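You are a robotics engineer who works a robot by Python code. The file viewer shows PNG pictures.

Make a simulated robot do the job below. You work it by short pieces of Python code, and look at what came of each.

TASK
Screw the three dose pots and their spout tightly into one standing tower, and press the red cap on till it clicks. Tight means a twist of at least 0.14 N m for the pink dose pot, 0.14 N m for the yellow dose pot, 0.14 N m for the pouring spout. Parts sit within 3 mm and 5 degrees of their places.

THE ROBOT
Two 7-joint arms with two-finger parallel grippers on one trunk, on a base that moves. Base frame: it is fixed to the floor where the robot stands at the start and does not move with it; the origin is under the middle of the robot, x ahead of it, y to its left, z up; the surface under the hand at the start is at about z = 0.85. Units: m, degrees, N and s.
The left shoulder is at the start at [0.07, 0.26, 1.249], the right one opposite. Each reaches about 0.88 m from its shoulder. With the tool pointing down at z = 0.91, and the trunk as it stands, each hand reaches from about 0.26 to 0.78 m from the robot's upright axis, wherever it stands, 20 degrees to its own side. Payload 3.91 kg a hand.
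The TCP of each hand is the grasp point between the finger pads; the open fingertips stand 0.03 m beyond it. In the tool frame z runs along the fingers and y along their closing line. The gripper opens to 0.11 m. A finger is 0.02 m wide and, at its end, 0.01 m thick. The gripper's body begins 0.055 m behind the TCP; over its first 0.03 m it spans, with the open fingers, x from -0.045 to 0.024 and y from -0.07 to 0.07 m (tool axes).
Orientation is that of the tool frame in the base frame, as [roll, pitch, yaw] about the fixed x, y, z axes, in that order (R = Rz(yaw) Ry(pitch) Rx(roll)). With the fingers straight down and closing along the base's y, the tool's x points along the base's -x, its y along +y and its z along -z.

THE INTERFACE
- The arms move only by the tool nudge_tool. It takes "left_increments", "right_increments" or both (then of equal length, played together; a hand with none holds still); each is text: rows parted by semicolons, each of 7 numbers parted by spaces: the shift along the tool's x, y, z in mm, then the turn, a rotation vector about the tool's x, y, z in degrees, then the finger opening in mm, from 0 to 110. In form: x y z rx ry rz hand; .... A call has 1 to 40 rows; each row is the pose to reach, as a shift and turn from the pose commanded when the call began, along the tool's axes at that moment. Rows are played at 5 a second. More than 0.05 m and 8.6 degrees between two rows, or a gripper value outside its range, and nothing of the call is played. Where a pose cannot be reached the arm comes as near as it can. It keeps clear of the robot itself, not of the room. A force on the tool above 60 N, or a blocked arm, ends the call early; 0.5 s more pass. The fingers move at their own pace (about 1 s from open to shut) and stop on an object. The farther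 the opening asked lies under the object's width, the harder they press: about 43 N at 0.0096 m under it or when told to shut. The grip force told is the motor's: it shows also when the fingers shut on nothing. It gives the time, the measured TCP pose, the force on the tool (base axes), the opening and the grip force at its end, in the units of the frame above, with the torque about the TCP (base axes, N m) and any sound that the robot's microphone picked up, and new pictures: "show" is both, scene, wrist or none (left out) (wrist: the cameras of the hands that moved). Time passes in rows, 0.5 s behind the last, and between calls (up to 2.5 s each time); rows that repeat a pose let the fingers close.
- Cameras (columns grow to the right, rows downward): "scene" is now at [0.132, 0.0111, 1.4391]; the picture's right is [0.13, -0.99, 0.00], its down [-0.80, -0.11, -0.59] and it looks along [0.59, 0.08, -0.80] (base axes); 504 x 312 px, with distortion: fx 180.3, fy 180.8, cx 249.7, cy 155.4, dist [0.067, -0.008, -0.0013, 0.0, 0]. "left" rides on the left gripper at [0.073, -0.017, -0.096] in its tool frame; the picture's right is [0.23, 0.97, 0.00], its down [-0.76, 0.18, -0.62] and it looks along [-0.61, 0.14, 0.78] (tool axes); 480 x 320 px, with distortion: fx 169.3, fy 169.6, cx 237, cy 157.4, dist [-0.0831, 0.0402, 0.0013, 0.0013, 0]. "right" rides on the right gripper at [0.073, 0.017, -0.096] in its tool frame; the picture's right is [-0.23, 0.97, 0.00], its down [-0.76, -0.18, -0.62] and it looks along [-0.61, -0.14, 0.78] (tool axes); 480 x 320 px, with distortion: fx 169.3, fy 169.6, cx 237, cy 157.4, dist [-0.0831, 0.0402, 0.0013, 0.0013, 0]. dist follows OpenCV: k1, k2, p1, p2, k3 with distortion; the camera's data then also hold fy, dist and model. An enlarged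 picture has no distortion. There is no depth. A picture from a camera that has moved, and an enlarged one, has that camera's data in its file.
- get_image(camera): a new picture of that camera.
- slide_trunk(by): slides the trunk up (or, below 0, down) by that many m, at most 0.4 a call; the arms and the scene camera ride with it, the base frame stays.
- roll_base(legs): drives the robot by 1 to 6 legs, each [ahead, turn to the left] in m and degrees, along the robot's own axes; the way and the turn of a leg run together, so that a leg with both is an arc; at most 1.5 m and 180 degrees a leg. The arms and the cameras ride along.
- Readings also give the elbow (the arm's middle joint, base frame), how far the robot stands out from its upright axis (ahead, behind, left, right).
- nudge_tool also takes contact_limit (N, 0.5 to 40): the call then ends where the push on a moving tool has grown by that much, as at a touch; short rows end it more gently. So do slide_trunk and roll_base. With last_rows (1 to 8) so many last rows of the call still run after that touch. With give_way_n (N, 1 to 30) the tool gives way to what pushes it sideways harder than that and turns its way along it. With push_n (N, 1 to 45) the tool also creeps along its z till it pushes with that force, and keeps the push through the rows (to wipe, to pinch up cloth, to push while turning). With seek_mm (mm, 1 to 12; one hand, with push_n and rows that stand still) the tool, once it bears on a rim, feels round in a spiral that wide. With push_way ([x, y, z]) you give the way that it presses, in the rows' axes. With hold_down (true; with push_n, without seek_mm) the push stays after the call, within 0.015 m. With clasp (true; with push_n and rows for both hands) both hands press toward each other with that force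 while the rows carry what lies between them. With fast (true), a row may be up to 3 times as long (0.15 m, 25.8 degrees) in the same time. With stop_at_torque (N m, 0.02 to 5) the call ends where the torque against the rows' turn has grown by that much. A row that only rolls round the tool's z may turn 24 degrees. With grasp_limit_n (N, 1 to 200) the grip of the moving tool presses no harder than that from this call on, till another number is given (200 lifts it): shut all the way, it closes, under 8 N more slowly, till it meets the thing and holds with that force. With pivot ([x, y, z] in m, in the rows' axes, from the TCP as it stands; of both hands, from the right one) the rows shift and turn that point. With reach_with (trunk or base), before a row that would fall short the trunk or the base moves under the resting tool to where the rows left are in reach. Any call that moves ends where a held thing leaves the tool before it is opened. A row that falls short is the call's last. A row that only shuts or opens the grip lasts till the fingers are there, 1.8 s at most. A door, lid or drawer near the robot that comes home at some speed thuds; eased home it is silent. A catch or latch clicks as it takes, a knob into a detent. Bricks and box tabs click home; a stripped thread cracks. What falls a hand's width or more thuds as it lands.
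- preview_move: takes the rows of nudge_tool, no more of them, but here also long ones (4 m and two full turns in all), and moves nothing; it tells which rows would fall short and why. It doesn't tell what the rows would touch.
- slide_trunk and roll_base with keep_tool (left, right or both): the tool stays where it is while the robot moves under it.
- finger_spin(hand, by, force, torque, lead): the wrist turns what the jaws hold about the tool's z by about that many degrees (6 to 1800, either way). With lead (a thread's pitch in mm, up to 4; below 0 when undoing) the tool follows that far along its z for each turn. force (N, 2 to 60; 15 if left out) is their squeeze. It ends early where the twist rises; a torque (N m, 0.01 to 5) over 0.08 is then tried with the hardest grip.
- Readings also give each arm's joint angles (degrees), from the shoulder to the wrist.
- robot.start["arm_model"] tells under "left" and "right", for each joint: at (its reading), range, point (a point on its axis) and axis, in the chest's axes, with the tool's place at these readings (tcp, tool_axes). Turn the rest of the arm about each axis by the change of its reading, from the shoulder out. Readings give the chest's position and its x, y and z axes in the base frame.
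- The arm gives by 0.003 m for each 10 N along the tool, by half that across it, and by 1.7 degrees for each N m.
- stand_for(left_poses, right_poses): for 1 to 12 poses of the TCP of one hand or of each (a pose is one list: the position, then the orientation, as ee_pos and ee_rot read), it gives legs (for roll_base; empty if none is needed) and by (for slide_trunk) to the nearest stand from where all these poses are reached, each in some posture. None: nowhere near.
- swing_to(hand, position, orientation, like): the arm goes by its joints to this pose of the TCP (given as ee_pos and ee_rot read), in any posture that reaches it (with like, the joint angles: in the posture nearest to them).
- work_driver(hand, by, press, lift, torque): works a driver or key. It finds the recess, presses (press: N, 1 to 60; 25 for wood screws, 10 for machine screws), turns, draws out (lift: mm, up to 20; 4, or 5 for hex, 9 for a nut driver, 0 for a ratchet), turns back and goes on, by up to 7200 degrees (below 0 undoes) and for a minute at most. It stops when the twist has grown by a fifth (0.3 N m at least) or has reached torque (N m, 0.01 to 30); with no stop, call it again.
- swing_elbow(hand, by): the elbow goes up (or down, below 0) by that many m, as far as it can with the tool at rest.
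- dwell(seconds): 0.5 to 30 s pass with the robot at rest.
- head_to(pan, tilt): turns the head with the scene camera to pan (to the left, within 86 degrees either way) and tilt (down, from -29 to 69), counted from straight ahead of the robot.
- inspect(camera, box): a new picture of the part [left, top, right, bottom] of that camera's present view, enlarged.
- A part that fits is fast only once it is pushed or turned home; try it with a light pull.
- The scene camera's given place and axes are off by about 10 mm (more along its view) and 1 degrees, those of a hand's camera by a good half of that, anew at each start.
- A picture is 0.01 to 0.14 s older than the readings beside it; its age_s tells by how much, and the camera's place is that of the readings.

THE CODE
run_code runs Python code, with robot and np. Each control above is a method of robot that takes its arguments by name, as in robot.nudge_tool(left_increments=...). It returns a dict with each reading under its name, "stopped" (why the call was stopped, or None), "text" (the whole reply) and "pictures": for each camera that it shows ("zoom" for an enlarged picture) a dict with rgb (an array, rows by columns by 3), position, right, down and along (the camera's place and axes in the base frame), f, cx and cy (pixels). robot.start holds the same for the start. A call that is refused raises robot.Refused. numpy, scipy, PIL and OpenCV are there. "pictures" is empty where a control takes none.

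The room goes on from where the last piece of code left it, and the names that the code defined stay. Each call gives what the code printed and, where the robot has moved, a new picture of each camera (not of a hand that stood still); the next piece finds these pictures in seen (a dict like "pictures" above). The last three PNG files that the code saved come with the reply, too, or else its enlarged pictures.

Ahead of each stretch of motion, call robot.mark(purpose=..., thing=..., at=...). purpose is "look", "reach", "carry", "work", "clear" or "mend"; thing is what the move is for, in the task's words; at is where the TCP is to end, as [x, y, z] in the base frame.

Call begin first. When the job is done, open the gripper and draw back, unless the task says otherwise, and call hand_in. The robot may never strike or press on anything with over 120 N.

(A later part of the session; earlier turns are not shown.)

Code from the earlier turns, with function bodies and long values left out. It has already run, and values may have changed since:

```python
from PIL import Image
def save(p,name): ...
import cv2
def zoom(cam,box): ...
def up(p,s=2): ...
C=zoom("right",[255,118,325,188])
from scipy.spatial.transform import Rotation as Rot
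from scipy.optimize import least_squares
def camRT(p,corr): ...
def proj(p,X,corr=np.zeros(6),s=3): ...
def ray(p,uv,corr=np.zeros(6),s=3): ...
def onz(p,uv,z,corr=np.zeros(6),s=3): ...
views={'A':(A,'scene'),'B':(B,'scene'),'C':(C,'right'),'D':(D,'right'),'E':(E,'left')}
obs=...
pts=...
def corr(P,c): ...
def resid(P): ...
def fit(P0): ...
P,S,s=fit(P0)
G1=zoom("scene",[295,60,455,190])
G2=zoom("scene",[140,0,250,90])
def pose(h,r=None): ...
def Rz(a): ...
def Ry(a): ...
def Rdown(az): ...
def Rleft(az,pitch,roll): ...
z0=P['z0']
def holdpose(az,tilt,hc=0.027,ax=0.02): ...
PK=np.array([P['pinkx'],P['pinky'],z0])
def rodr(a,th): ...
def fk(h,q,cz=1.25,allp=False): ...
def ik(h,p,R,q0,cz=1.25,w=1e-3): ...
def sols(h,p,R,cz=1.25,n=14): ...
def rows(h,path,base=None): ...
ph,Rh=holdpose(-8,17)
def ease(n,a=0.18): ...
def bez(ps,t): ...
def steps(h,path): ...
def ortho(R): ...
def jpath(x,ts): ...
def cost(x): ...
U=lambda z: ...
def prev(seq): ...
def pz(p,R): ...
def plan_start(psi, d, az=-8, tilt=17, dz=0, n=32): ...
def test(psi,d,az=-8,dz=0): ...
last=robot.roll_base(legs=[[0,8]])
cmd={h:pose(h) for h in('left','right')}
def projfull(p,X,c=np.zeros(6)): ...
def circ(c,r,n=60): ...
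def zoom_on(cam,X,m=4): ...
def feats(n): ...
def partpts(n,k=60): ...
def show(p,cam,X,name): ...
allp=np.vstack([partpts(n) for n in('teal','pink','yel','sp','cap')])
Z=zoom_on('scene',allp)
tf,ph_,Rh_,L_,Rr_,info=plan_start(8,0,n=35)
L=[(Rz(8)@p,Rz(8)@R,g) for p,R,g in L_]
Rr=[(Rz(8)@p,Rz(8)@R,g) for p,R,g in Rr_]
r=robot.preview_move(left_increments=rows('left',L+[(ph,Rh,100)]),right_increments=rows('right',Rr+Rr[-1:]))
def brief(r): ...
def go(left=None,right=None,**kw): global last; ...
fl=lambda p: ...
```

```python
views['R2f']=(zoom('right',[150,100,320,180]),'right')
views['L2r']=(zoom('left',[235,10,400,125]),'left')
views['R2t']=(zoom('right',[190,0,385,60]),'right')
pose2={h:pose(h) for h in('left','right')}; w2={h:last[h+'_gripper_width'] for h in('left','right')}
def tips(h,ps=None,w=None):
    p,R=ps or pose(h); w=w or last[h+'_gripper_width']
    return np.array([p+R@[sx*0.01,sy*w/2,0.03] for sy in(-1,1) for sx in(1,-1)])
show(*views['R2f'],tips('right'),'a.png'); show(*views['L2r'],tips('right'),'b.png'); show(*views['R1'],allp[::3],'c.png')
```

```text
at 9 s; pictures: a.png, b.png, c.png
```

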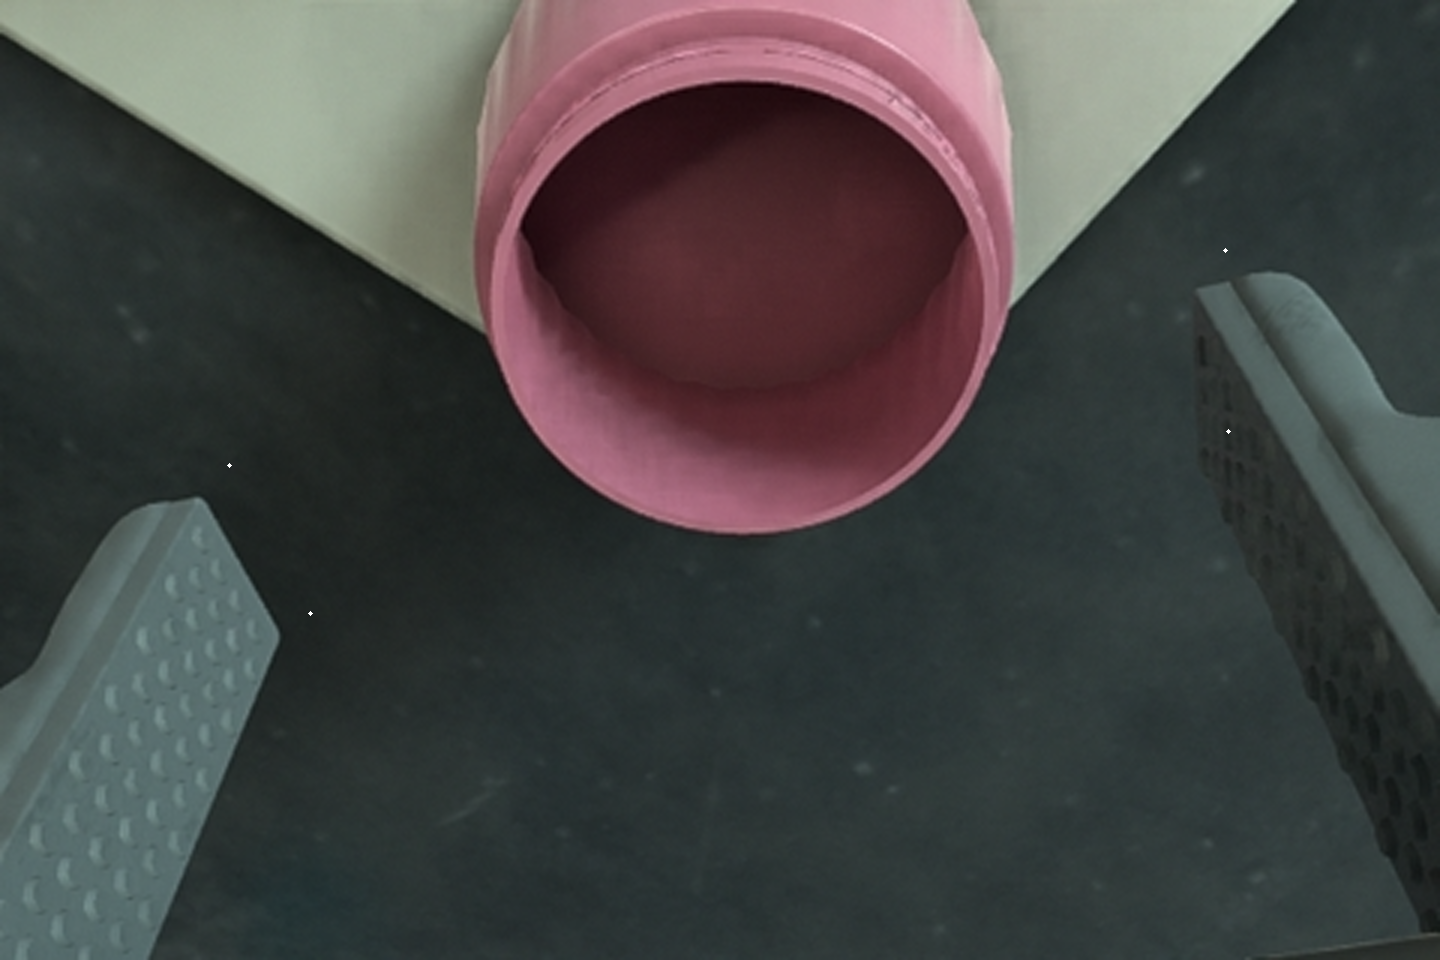

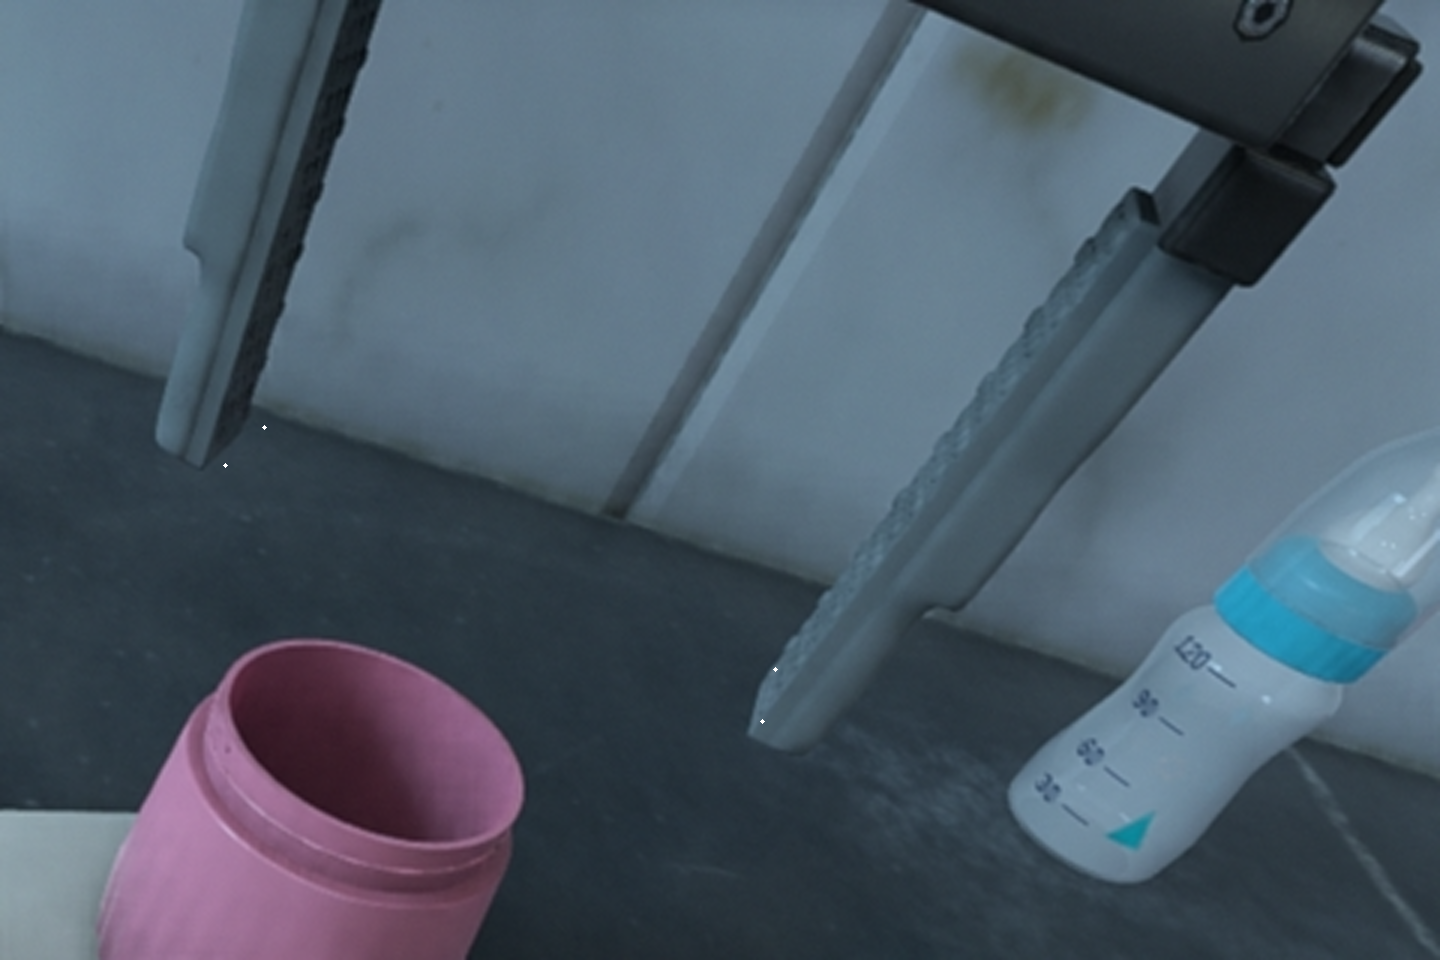

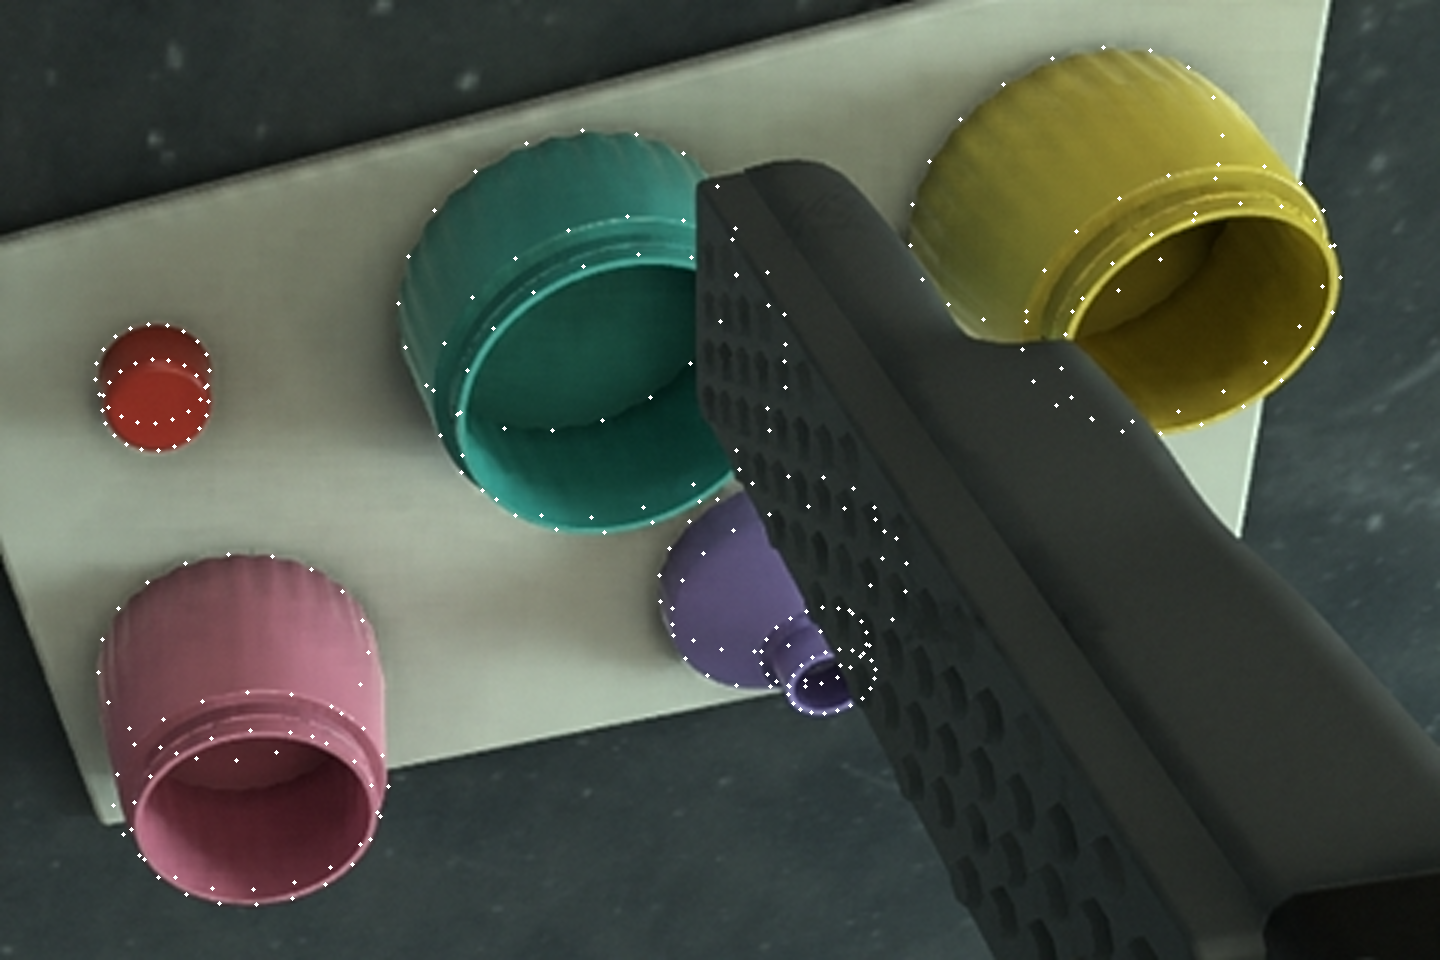

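```python
views['G1']=(G1,'scene'); views['G2']=(G2,'scene')
obs+=[
('R2','pink','rim',[(1060,904),(845,700),(1279,700),(1060,504)]),
('R2','pink','sh',[(1060,450),(833,660),(1293,660)]),
('R2','pink','bot',[(1065,333),(940,373),(1190,380)]),
('R2','cap','rim',[(423,170),(540,306),(610,225),(490,91)]),
('R2','cap','bot',[(645,210),(530,78),(605,122)]),
('R2f','pink','rim',[(745,535),(491,290),(999,290),(745,68)]),
('L2','teal','rim',[(640,416),(444,570),(880,620),(695,791)]),
('L2','teal','sh',[(685,843),(413,615)]),
('L2','teal','bot',[(440,856),(770,884)]),
('L2','pink','rim',[(985,76),(905,130),(1175,208),(1100,262)]),
('L2','pink','sh',[(1080,314),(876,172)]),
('L2','pink','bot',[(985,481),(870,448),(1065,452)]),
('L2','sp','rim',[(328,146),(273,180),(387,182),(332,217)]),
('L2','sp','sh',[(340,417),(486,320)]),
('L2','sp','sh2',[(335,281)]),
('L2','sp','bot',[(345,458),(450,422)]),
('L2','cap','bot',[(1024,685),(1100,752)]),
('L2b','yel','rim',[(480,409),(47,705),(200,484)]),
('L2b','sp','rim',[(1160,72),(1089,120),(1239,120),(1168,165)]),
('R1','teal','rim',[(595,533),(457,425),(650,256)]),
('R1','teal','bot',[(595,131),(470,182)]),
('R1','yel','rim',[(1338,278),(1255,210),(1240,410)]),
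('R1','pink','rim',[(250,905),(133,825),(378,808),(265,730)]),
]
pts+=[('R2','m2',(178,314)),('L2b','m0',(370,153))]
st=robot.start
tipobs=[('L2',pose2['left'],w2['left'],[(1,-1,(283,281)),(-1,-1,(284,422)),(1,1,(1166,474)),(-1,1,(1107,582))]),
('R2f',pose2['right'],w2['right'],[(1,-1,(203,497)),(-1,-1,(281,637)),(1,1,(1196,289)),(-1,1,(1199,468))]),
('L2r',pose2['right'],w2['right'],[(1,-1,(748,735)),(-1,-1,(759,685)),(1,1,(203,468)),(-1,1,(240,432))]),
('G2',pose('left',st),0.1098,[(1,1,(563,779)),(-1,1,(588,738)),(1,-1,(975,818))]),
('G1',pose('right',st),0.1101,[(1,-1,(803,778)),(-1,-1,(783,720))])]
grp={'A':'s0','B':'s0','G1':'s0','G2':'s0','C':'r0','D':'r0','E':'l0','R1':'r1','R2':'r2','R2f':'r2','L2':'l2','L2b':'l2','L2r':'l2'}
def vc(P,v):
    return corr(P,views[v][1])+np.array([P.get('j'+grp[v]+str(i),0) for i in range(6)])
def resid(P,verbose=False):
    r=[]
    for v,n,f,uv in obs:
        X=onz(views[v][0],uv,P['z0']+P.get(n+f+'h',0),vc(P,v))
        e=(np.hypot(X[:,0]-P[n+'x'],X[:,1]-P[n+'y'])-P[n+f+'r'])
        if verbose and np.abs(e).max()>0.0008: print(v,n,f,(e*1000).round(1))
        r+=list(e/0.0003)
    for v,n,uv in pts:
        X=onz(views[v][0],uv,P['z0'],vc(P,v))[0]
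        r+=[(X[0]-P[n+'x'])/0.001,(X[1]-P[n+'y'])/0.001]
    for v,(p,R),w,l in tipobs:
        own=v in('L2','R2f'); k=corr(P,views[v][1]) if own else vc(P,v)
        for sx,sy,uv in l:
            X=p+R@[sx*P['tw'],sy*(w/2+P['ty']),P['tz']]
            e=(proj(views[v][0],X,k)[0]-uv)/3/views[v][0]['f']*np.linalg.norm(X-views[v][0]['position'])
            if verbose: print(v,(e*1000).round(1))
            r+=list(e/(0.0003 if own else 0.001))
    for c,st_,sr in(('scene',0.007,0.8),('left',0.004,0.5),('right',0.004,0.5)):
        k=corr(P,c); r+=list(k[:3]/st_)+list(k[3:]/np.radians(sr))
    for g in sorted(set(grp.values())):
        k=np.array([P['j'+g+str(i)] for i in range(6)]); r+=list(k[:3]/0.0008)+list(k[3:]/np.radians(0.15))
    r+=[(P['z0']-0.856)/0.01,(P['tw']-0.01)/0.001,P['ty']/0.0007,(P['tz']-0.03)/0.001]
    return np.array(r)
P.update(tw=0.01,ty=0.,tz=0.03)
for g in set(grp.values()):
    for i in range(6): P.setdefault('j'+g+str(i),0.)
P,S,s=fit(P); resid(P,True)
print(np.sqrt(np.mean(s.fun**2)),np.abs(s.fun).max())
print('; '.join('%s %.1f±%.1f'%(k,P[k]*1000,S[k]*1000) for k in P if k[0]!='j'))
for g in sorted(set(grp.values())): print(g,[round(P['j'+g+str(i)]*1000,1) for i in range(6)])
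```

```text
A teal bot [ 0.2  0.2 -2.2  0.3 -0.6]
B pink bot [ 0.1 -1.1  0.2]
C pink sh [ 0.1 -2.8]
C cap rim [-0.1  0.3 -0.1 -1. ]
E pink sh [0. 1.]
E pink bot [-0.1 -0.8 -0.2]
L2 teal rim [-0.  -1.3  0.  -0. ]
L2 teal bot [ 0.9 -0.2]
L2 [ 0.  -0.3]
L2 [0.1 0.2]
L2 [ 0.2 -0.6]
L2 [-0.3  0.6]
R2f [0.1 0.3]
R2f [-0.1 -0.2]
R2f [-0.   0.5]
R2f [ 0.2 -0.9]
L2r [-0.7 -0.5]
L2r [-0.3 -0.6]
L2r [-0.5 -0.2]
L2r [-0.3 -0.2]
G2 [ 0.7 -0.3]
G2 [0.7 0.3]
G2 [-0.6 -0.5]
G1 [-0.1  0.7]
G1 [0.9 0.7]
1.1557369407428006 9.396177117314993
z0 857.1±0.9; yelx 499.7±0.7; yely 128.3±0.4; yelrimr 27.1±0.1; yelrimh 63.8±0.4; yelshr 30.8±0.2; yelshh 53.1±0.5; yelbotr 35.1±0.2; tealx 515.3±0.7; tealy 12.8±0.3; tealrimr 36.2±0.1; tealrimh 51.7±0.4; tealshr 39.6±0.2; tealshh 41.0±0.6; tealbotr 41.5±0.2; pinkx 628.0±0.8; pinky -72.2±0.4; pinkrimr 31.9±0.1; pinkrimh 64.1±0.3; pinkshr 35.3±0.2; pinkshh 53.0±0.4; pinkbotr 39.4±0.2; spx 607.4±0.8; spy 76.9±0.3; sprimr 10.7±0.1; sprimh 48.2±0.4; spshr 30.9±0.1; spshh 14.1±0.4; spsh2r 13.4±0.2; spsh2h 34.7±0.5; spbotr 30.5±0.3; capx 529.4±0.7; capy -90.2±0.4; caprimr 13.2±0.1; caprimh 15.3±0.4; capbotr 14.3±0.2; m0x 630.3±1.1; m0y 207.5±0.8; m1x 434.3±1.2; m1y 171.6±1.1; m2x 495.0±0.9; m2y -151.0±0.8; m3x 690.0±1.2; m3y -114.8±1.0; scene0 0.7±1.6; scene1 7.1±1.3; scene2 0.3±1.2; scene3 -26.3±3.1; scene4 7.0±3.3; scene5 -11.0±2.9; left0 2.7±0.4; left1 -2.2±0.5; left2 1.6±0.9; left3 7.3±2.5; left4 8.8±2.3; left5 -4.6±2.0; right0 6.0±0.5; right1 -4.1±0.6; right2 -2.4±0.9; right3 -4.8±2.6; right4 -2.1±2.7; right5 -0.0±1.9; tw 9.4±0.1; ty 0.7±0.3; tz 29.8±0.6
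l0 [np.float64(0.2), np.float64(0.7), np.float64(0.1), np.float64(-0.0), np.float64(0.1), np.float64(0.2)]
l2 [np.float64(-0.5), np.float64(-0.2), np.float64(0.2), np.float64(0.3), np.float64(0.1), np.float64(-1.0)]
r0 [np.float64(-0.1), np.float64(0.0), np.float64(0.9), np.float64(0.3), np.float64(-1.5), np.float64(1.3)]
r1 [np.float64(-0.6), np.float64(0.2), np.float64(-0.1), np.float64(0.9), np.float64(-0.5), np.float64(-0.4)]
r2 [np.float64(-0.3), np.float64(-0.2), np.float64(-0.9), np.float64(-2.4), np.float64(-0.3), np.float64(-0.0)]
s0 [np.float64(0.0), np.float64(0.1), np.float64(0.0), np.float64(-0.7), np.float64(0.2), np.float64(-0.4)]
at 9 s; pictures: none, as the robot has not moved
```

```python
z0=P['z0']; T,PK,YL,SP,CP=[np.array([P[n+'x'],P[n+'y'],z0]) for n in('teal','pink','yel','sp','cap')]
ph,Rh=holdpose(-8,17)
cmd={h:pose(h) for h in('left','right')}
def slerp(Ra,Rb,t): return Ra@Rot.from_rotvec(Rot.from_matrix(Ra.T@Rb).as_rotvec()*t).as_matrix()
def line(h,p,R,g0,g1,n,via=(),a=0.3):
    p0,R0=cmd[h]; return [(bez([p0,*via,p],t),slerp(R0,R,t),g0+(g1-g0)*t) for t in ease(n,a)]
L=line('left',ph,Rh,104,96,9); Rr=line('right',PK+U(.049),Rdown(150),100,92,9,via=[PK+U(.09)])
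r=robot.preview_move(left_increments=rows('left',L),right_increments=rows('right',Rr)); print(r['text'])
if r['text'].startswith('every'):
    robot.mark(purpose="reach",thing="teal dose pot (left hand) and pink dose pot (right hand)",at=fl(PK+U(.049)))
    brief(go(L,Rr))
    if not last['stopped'] and np.linalg.norm(last['left_wrist_force'])<4 and np.linalg.norm(pose('right')[0]-cmd['right'][0])<0.0015 and np.linalg.norm(pose('left')[0]-cmd['left'][0])<0.002:
        brief(go([(ph,Rh,0)]*2,[(*cmd['right'],0)]*2,grasp_limit_n=25))
print(ph,PK)
```

```text
every row is in reach
t: 11.2
left_ee_pos: [0.4975, 0.0152, 0.8899]
left_ee_rot: [-179.7, -72.9, -8.1]
left_wrist_force: [-0.2, 0.6, 0.1]
left_ft_torque: [-0.01, -0.02, 0.01]
left_gripper_width: 0.098
left_grasp_force: 0.1
left_joint angles: [70.4, -5.5, -118.0, 100.5, -64.2, -96.6, -3.6]
left_elbow: [0.3882, 0.257, 1.109]
right_ee_pos: [0.6286, -0.0728, 0.9059]
right_ee_rot: [-180.0, 0.1, 150.0]
right_wrist_force: [-0.6, 0.4, 0.5]
right_ft_torque: [0.0, 0.02, 0.03]
right_gripper_width: 0.092
right_grasp_force: 0.0
right_joint angles: [96.8, 10.1, -125.3, 71.6, -59.0, 16.5, -168.0]
right_elbow: [0.4846, -0.2363, 1.2755]
left joints allow a turn about the tool's z of: [180.0, -230.0]
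right joints allow a turn about the tool's z of: [350.0, -10.0]
chest position: [0.0007, 0.0009, 1.2483]
t: 12.8
left_ee_pos: [0.4962, 0.0153, 0.8896]
left_ee_rot: [-179.6, -72.9, -8.4]
left_wrist_force: [-0.2, -0.2, 0.3]
left_mean force: [0.09, -0.13, 0.37]
left_ft_torque: [0.01, -0.06, -0.02]
left_gripper_width: 0.0805
left_grasp_force: 22.9
left_joint angles: [70.7, -5.8, -118.4, 100.5, -64.1, -96.4, -3.2]
left_elbow: [0.3849, 0.2494, 1.1136]
right_ee_pos: [0.6284, -0.0746, 0.9066]
right_ee_rot: [-180.0, 0.1, 150.0]
right_wrist_force: [0.9, -0.1, 1.0]
right_mean force: [0.22, 0.14, 0.14]
right_ft_torque: [0.05, -0.01, 0.0]
right_gripper_width: 0.0762
right_grasp_force: 23.5
right_joint angles: [96.8, 10.2, -125.3, 71.7, -59.0, 16.5, -167.9]
right_elbow: [0.4807, -0.2375, 1.2749]
left joints allow a turn about the tool's z of: [180.0, -230.0]
right joints allow a turn about the tool's z of: [350.0, -10.0]
chest position: [0.0006, 0.001, 1.2483]
[0.49633878 0.01548472 0.88990758] [ 0.62800457 -0.07219771  0.85706015]
at 13 s; pictures: scene, right, left
```

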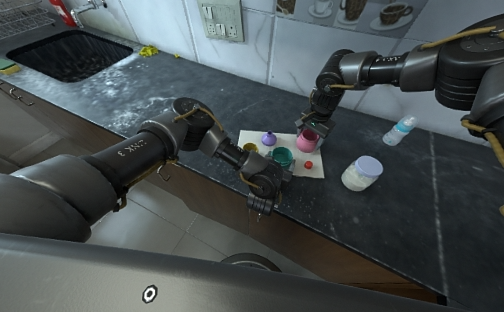

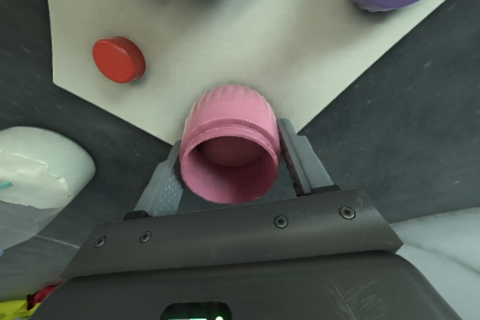

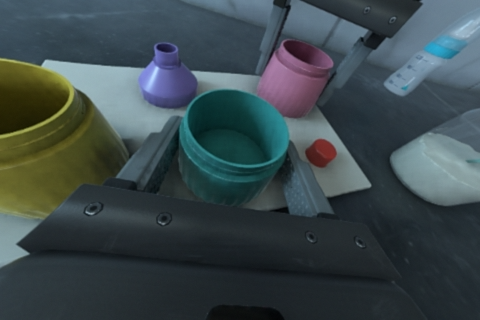

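```python
def part_at(n,base,R=np.eye(3),k=40,fs=None):
    return np.vstack([np.array(base)+circ([0,0,P.get(n+f+'h',0)],P[n+f+'r'],k)@R.T for f in (fs or feats(n))])
pr,Rr_=pose('right'); pl,Rl_=pose('left')
Xp=part_at('pink',pr+Rr_[:,2]*0.049); Xt=part_at('teal',T)
V1=zoom_on('right',Xp,10); V2=zoom_on('left',Xt,10); V3=zoom_on('left',Xp,12)
show(V1,'right',Xp,'a.png'); show(V2,'left',Xt,'b.png'); show(V3,'left',Xp,'c.png')
```

```text
at 13 s; pictures: a.png, b.png, c.png
```

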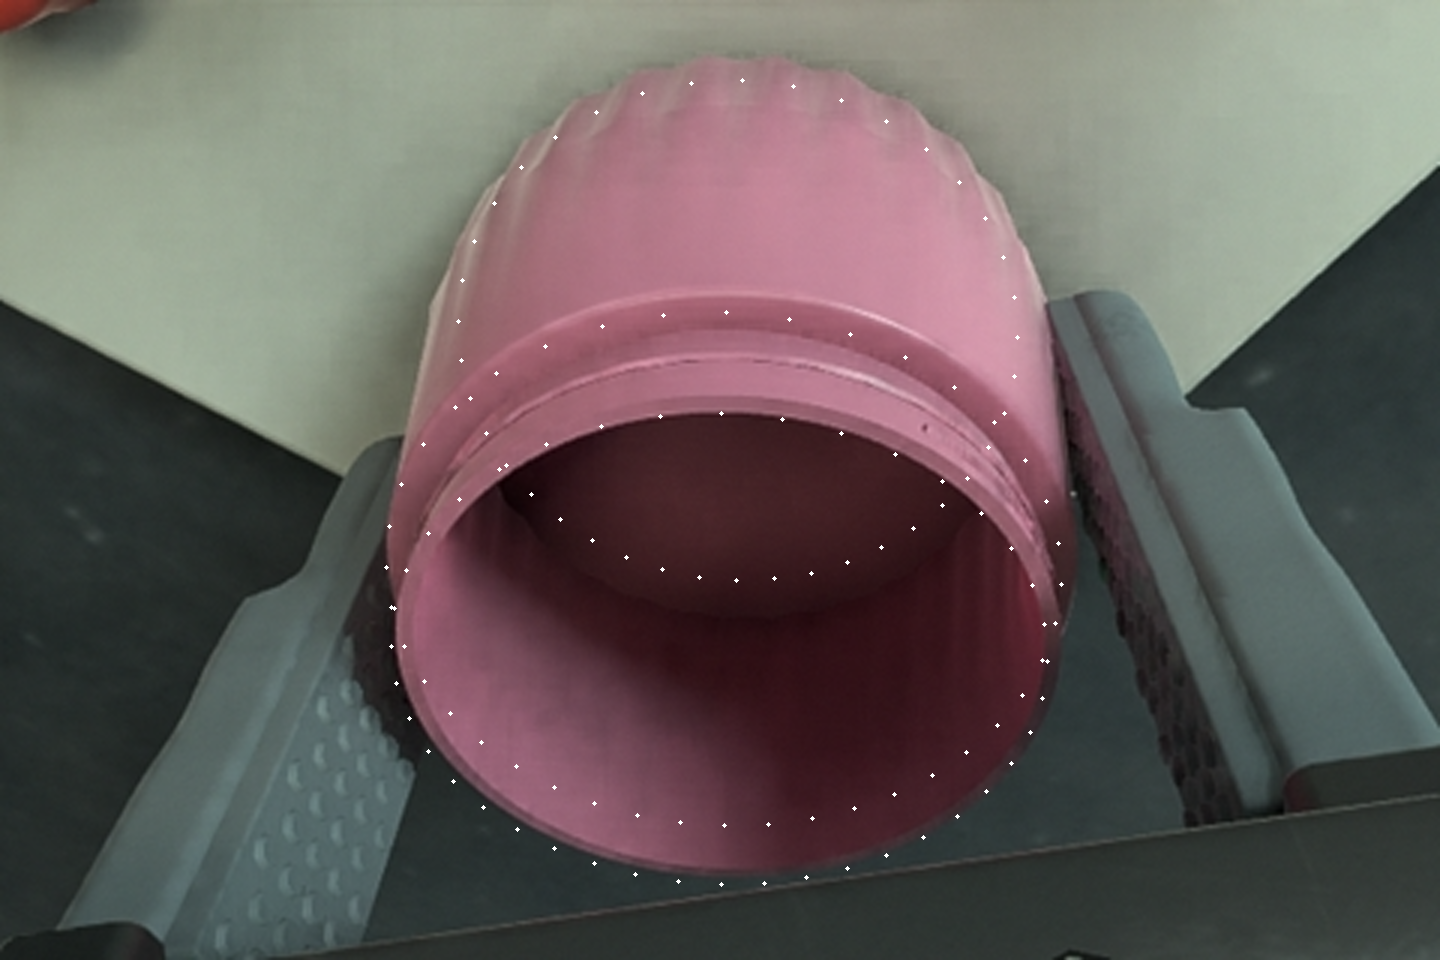

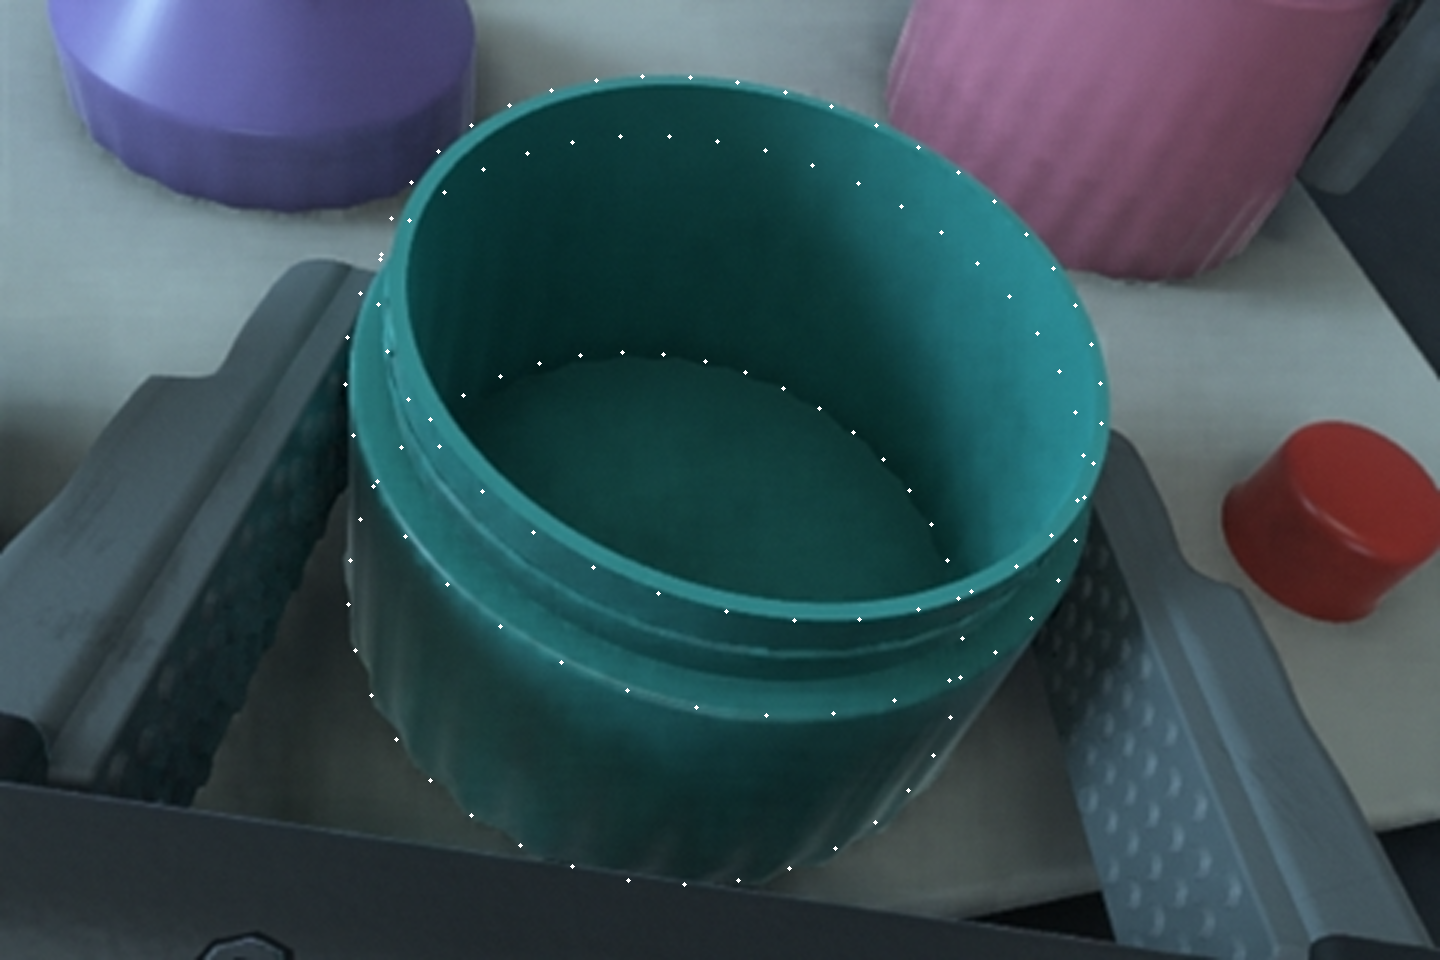

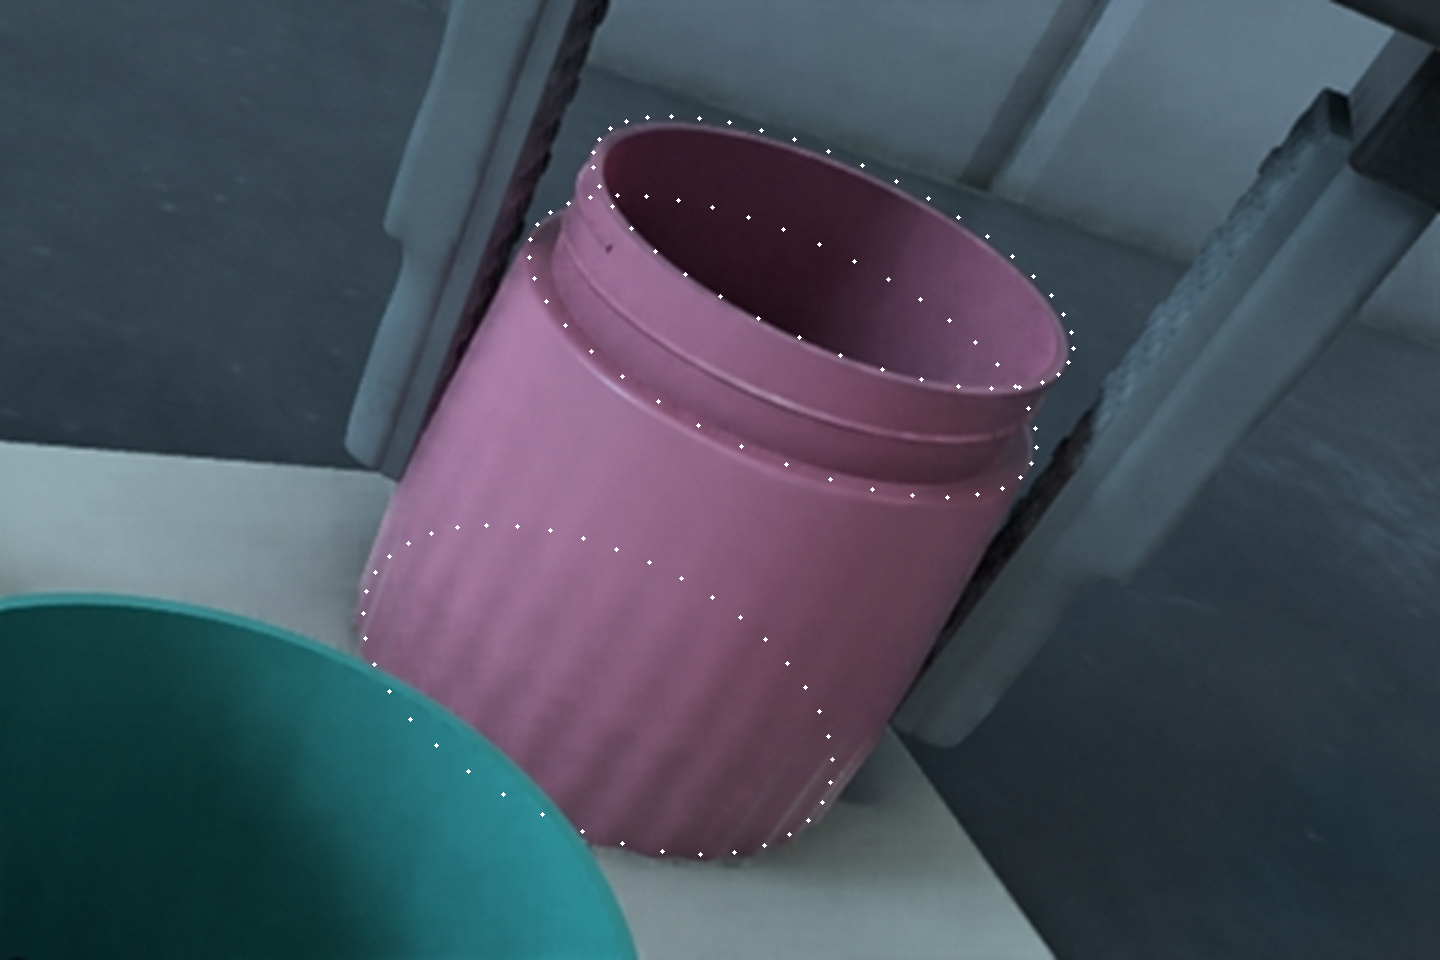

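```python
def rel(p,ps):
    R,t=camRT(p,np.zeros(6)); return (ps[1].T@(t-ps[0])*1000).round(1),(ps[1].T@R).round(3).ravel()
print(rel(V1,pose('right')),rel(views['R2'][0],pose2['right']),rel(C,pose('right',st)),sep='\n')
def fitpart(n,ob,base0,tilt=True,zs=None):
    def f(x):
        R=Rot.from_rotvec([x[3],x[4],0]).as_matrix(); r=[]
        for p,c,ft,uv in ob:
            t,d=ray(p,uv,corr(P,c)); t=R.T@(t-x[:3]); d=d@R
            X=t+d*((P.get(n+ft+'h',0)-t[2])/d[:,2:]); r+=list((np.hypot(X[:,0],X[:,1])-P[n+ft+'r'])/0.0003)
        r+=list(x[3:]/(0.2 if tilt else 1e-4)); r.append((x[2]-base0[2])/(zs or 1))
        return r
    s=least_squares(f,np.r_[base0,0,0],x_scale=0.001)
    return s.x[:3],np.degrees(s.x[3:]).round(2),(s.fun*0.3).round(1)
ob=[(V1,'right','rim',[(730,877),(396,625),(1061,625),(725,395)]),(V1,'right','sh',[(725,290),(387,540),(1077,540)]),(V1,'right','bot',[(745,57),(580,99),(910,102)])]
for tl in(True,False):
    b,a,e=fitpart('pink',ob,PK,tl); print(b,a,e,'tool',(Rr_.T@(b-pr)*1000).round(1))
ob2=[(V3,'left','rim',[(675,123),(595,160),(1070,348),(985,394)]),(V3,'left','sh',[(930,503),(528,258)]),(V3,'left','bot',[(705,860)])]
b,a,e=fitpart('pink',ob2,PK,False); print(b,a,e,'tool',(Rr_.T@(b-pr)*1000).round(1))
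ob3=[(V2,'left','rim',[(680,74),(391,275),(1110,400),(830,620)]),(V2,'left','sh',[(790,722),(350,380)])]
for tl in(True,False): print(fitpart('teal',ob3,T,tl))
print(T)
```

```text
(array([ 74. ,  17.1, -95.5]), array([-0.225, -0.762, -0.607,  0.974, -0.178, -0.138, -0.003, -0.622,  0.783]))
(array([ 72.7,  15.4, -93.8]), array([-0.227, -0.761, -0.608,  0.974, -0.178, -0.14 , -0.002, -0.624,  0.782]))
(array([ 72.9,  16.1, -94.7]), array([-0.226, -0.762, -0.606,  0.974, -0.177, -0.141, -0.   , -0.622,  0.783]))
[ 0.62705084 -0.07135279  0.85878433] [0.71 0.19] [ 0.1 -0.3 -0.2  0.   0.1  0.1 -0.  -0.2  0.2  0.2  0.   0.   0. ] tool [ 2.9  2.1 47.8]
[ 0.62712068 -0.07185539  0.85877626] [0. 0.] [-0.1 -0.3 -0.4 -0.5 -0.3  0.  -0.   0.1  0.3  0.6  0.   0.   0. ] tool [ 2.6  1.7 47.8]
[ 0.62812757 -0.07485678  0.85700766] [-0.  0.] [-0.1 -0.3 -0.2 -0.3 -0.1  0.   0.3 -0.   0.  -0. ] tool [ 0.2 -0.4 49.6]
(array([0.51255897, 0.01527874, 0.85889283]), array([4.22, 1.4 ]), array([ 0. ,  0.1, -0. , -0.1,  0.2, -0.1,  0.1,  0. ,  0. ]))
(array([0.51479676, 0.01204885, 0.85766104]), array([ 0., -0.]), array([ 0.1, -0.4, -0.2, -0.2,  0.4,  0.2,  0. , -0. ,  0. ]))
[0.51527874 0.01282288 0.85706015]
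at 13 s; pictures: none, as the robot has not moved
```

```python
RC=camRT(views['R2f'][0],corr(P,'right')); RC=(pose2['right'][1].T@RC[0],pose2['right'][1].T@(RC[1]-pose2['right'][0]))
o_p=np.array([0.001,0,0.0495])
Tn=np.array([0.5151,0.0125,z0])
def tcp_for(base,az,o): return np.array(base)-Rdown(az)@o
e_=tcp_for(Tn+U(.0565),158,o_p); p0=cmd['right'][0]
Rr=line('right',e_,Rdown(158),0,0,14,via=[p0+U(.09),(p0+e_)/2+U(.05),e_+U(.03)])
for p,_,_ in Rr: print((np.linalg.norm((p-Tn)[:2])*1000).round(),((p[2]-z0-0.0495)*1000).round(),end=' | ')
fut=[(tcp_for(Tn+U(.041),a,o_p),Rdown(a),0) for a in range(158,-185,-20)]
r=robot.preview_move(right_increments=rows('right',Rr+fut)); print(r['text'])
r=robot.preview_move(right_increments=rows('right',Rr+fut[:15])); print(r['text'])
if r['text'].startswith('every'):
    robot.mark(purpose="carry",thing="pink dose pot",at=fl(tcp_for(Tn+U(.046),158,o_p)))
    brief(go(None,Rr))
    Xp=part_at('pink',Tn+U(.0565)); Xt=part_at('teal',Tn)
    V1=zoom_on('right',Xp,20); V2=zoom_on('left',np.vstack([Xp,Xt[:80]]),6); V3=zoom_on('scene',np.vstack([Xp,Xt]),8)
    show(V1,'right',np.vstack([Xp,Xt]),'a.png'); show(V2,'left',np.vstack([Xp,Xt]),'b.png'); show(V3,'scene',np.vstack([Xp,Xt]),'c.png')
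```

```text
141.0 4.0 | 140.0 16.0 | 136.0 32.0 | 127.0 50.0 | 112.0 64.0 | 92.0 72.0 | 71.0 77.0 | 50.0 78.0 | 31.0 76.0 | 15.0 73.0 | 6.0 67.0 | 2.0 62.0 | 1.0 58.0 | 1.0 56.0 | right hand would fall short: row 32 (row 32: joint 5, 7 at its end (1 is at the shoulder); short by 0.002 m and 9.0 degrees; another posture of the arm reaches the last pose; with reach_with the robot looks for a place from which the rows are in reach)
every row is in reach
t: 15.9
left_ee_pos: [0.4964, 0.0154, 0.8896]
left_ee_rot: [-179.6, -72.9, -8.4]
left_wrist_force: [1.0, 0.0, 1.5]
left_ft_torque: [-0.01, -0.05, -0.03]
left_gripper_width: 0.0805
left_grasp_force: 23.2
left_joint angles: [70.7, -5.8, -118.5, 100.5, -64.1, -96.4, -3.1]
left_elbow: [0.3858, 0.2515, 1.1109]
right_ee_pos: [0.5157, 0.0111, 0.9629]
right_ee_rot: [-179.9, 0.1, 157.7]
right_wrist_force: [0.3, 0.6, -0.8]
right_ft_torque: [-0.03, 0.01, 0.01]
right_gripper_width: 0.0762
right_grasp_force: 23.2
right_joint angles: [103.1, 5.3, -116.1, 94.3, -64.4, 11.2, -151.1]
right_elbow: [0.4763, -0.2046, 1.3225]
right joints allow a turn about the tool's z of: [330.0, -30.0]
chest position: [0.0006, 0.001, 1.2483]
at 16 s; pictures: scene, right, a.png, b.png, c.png
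```

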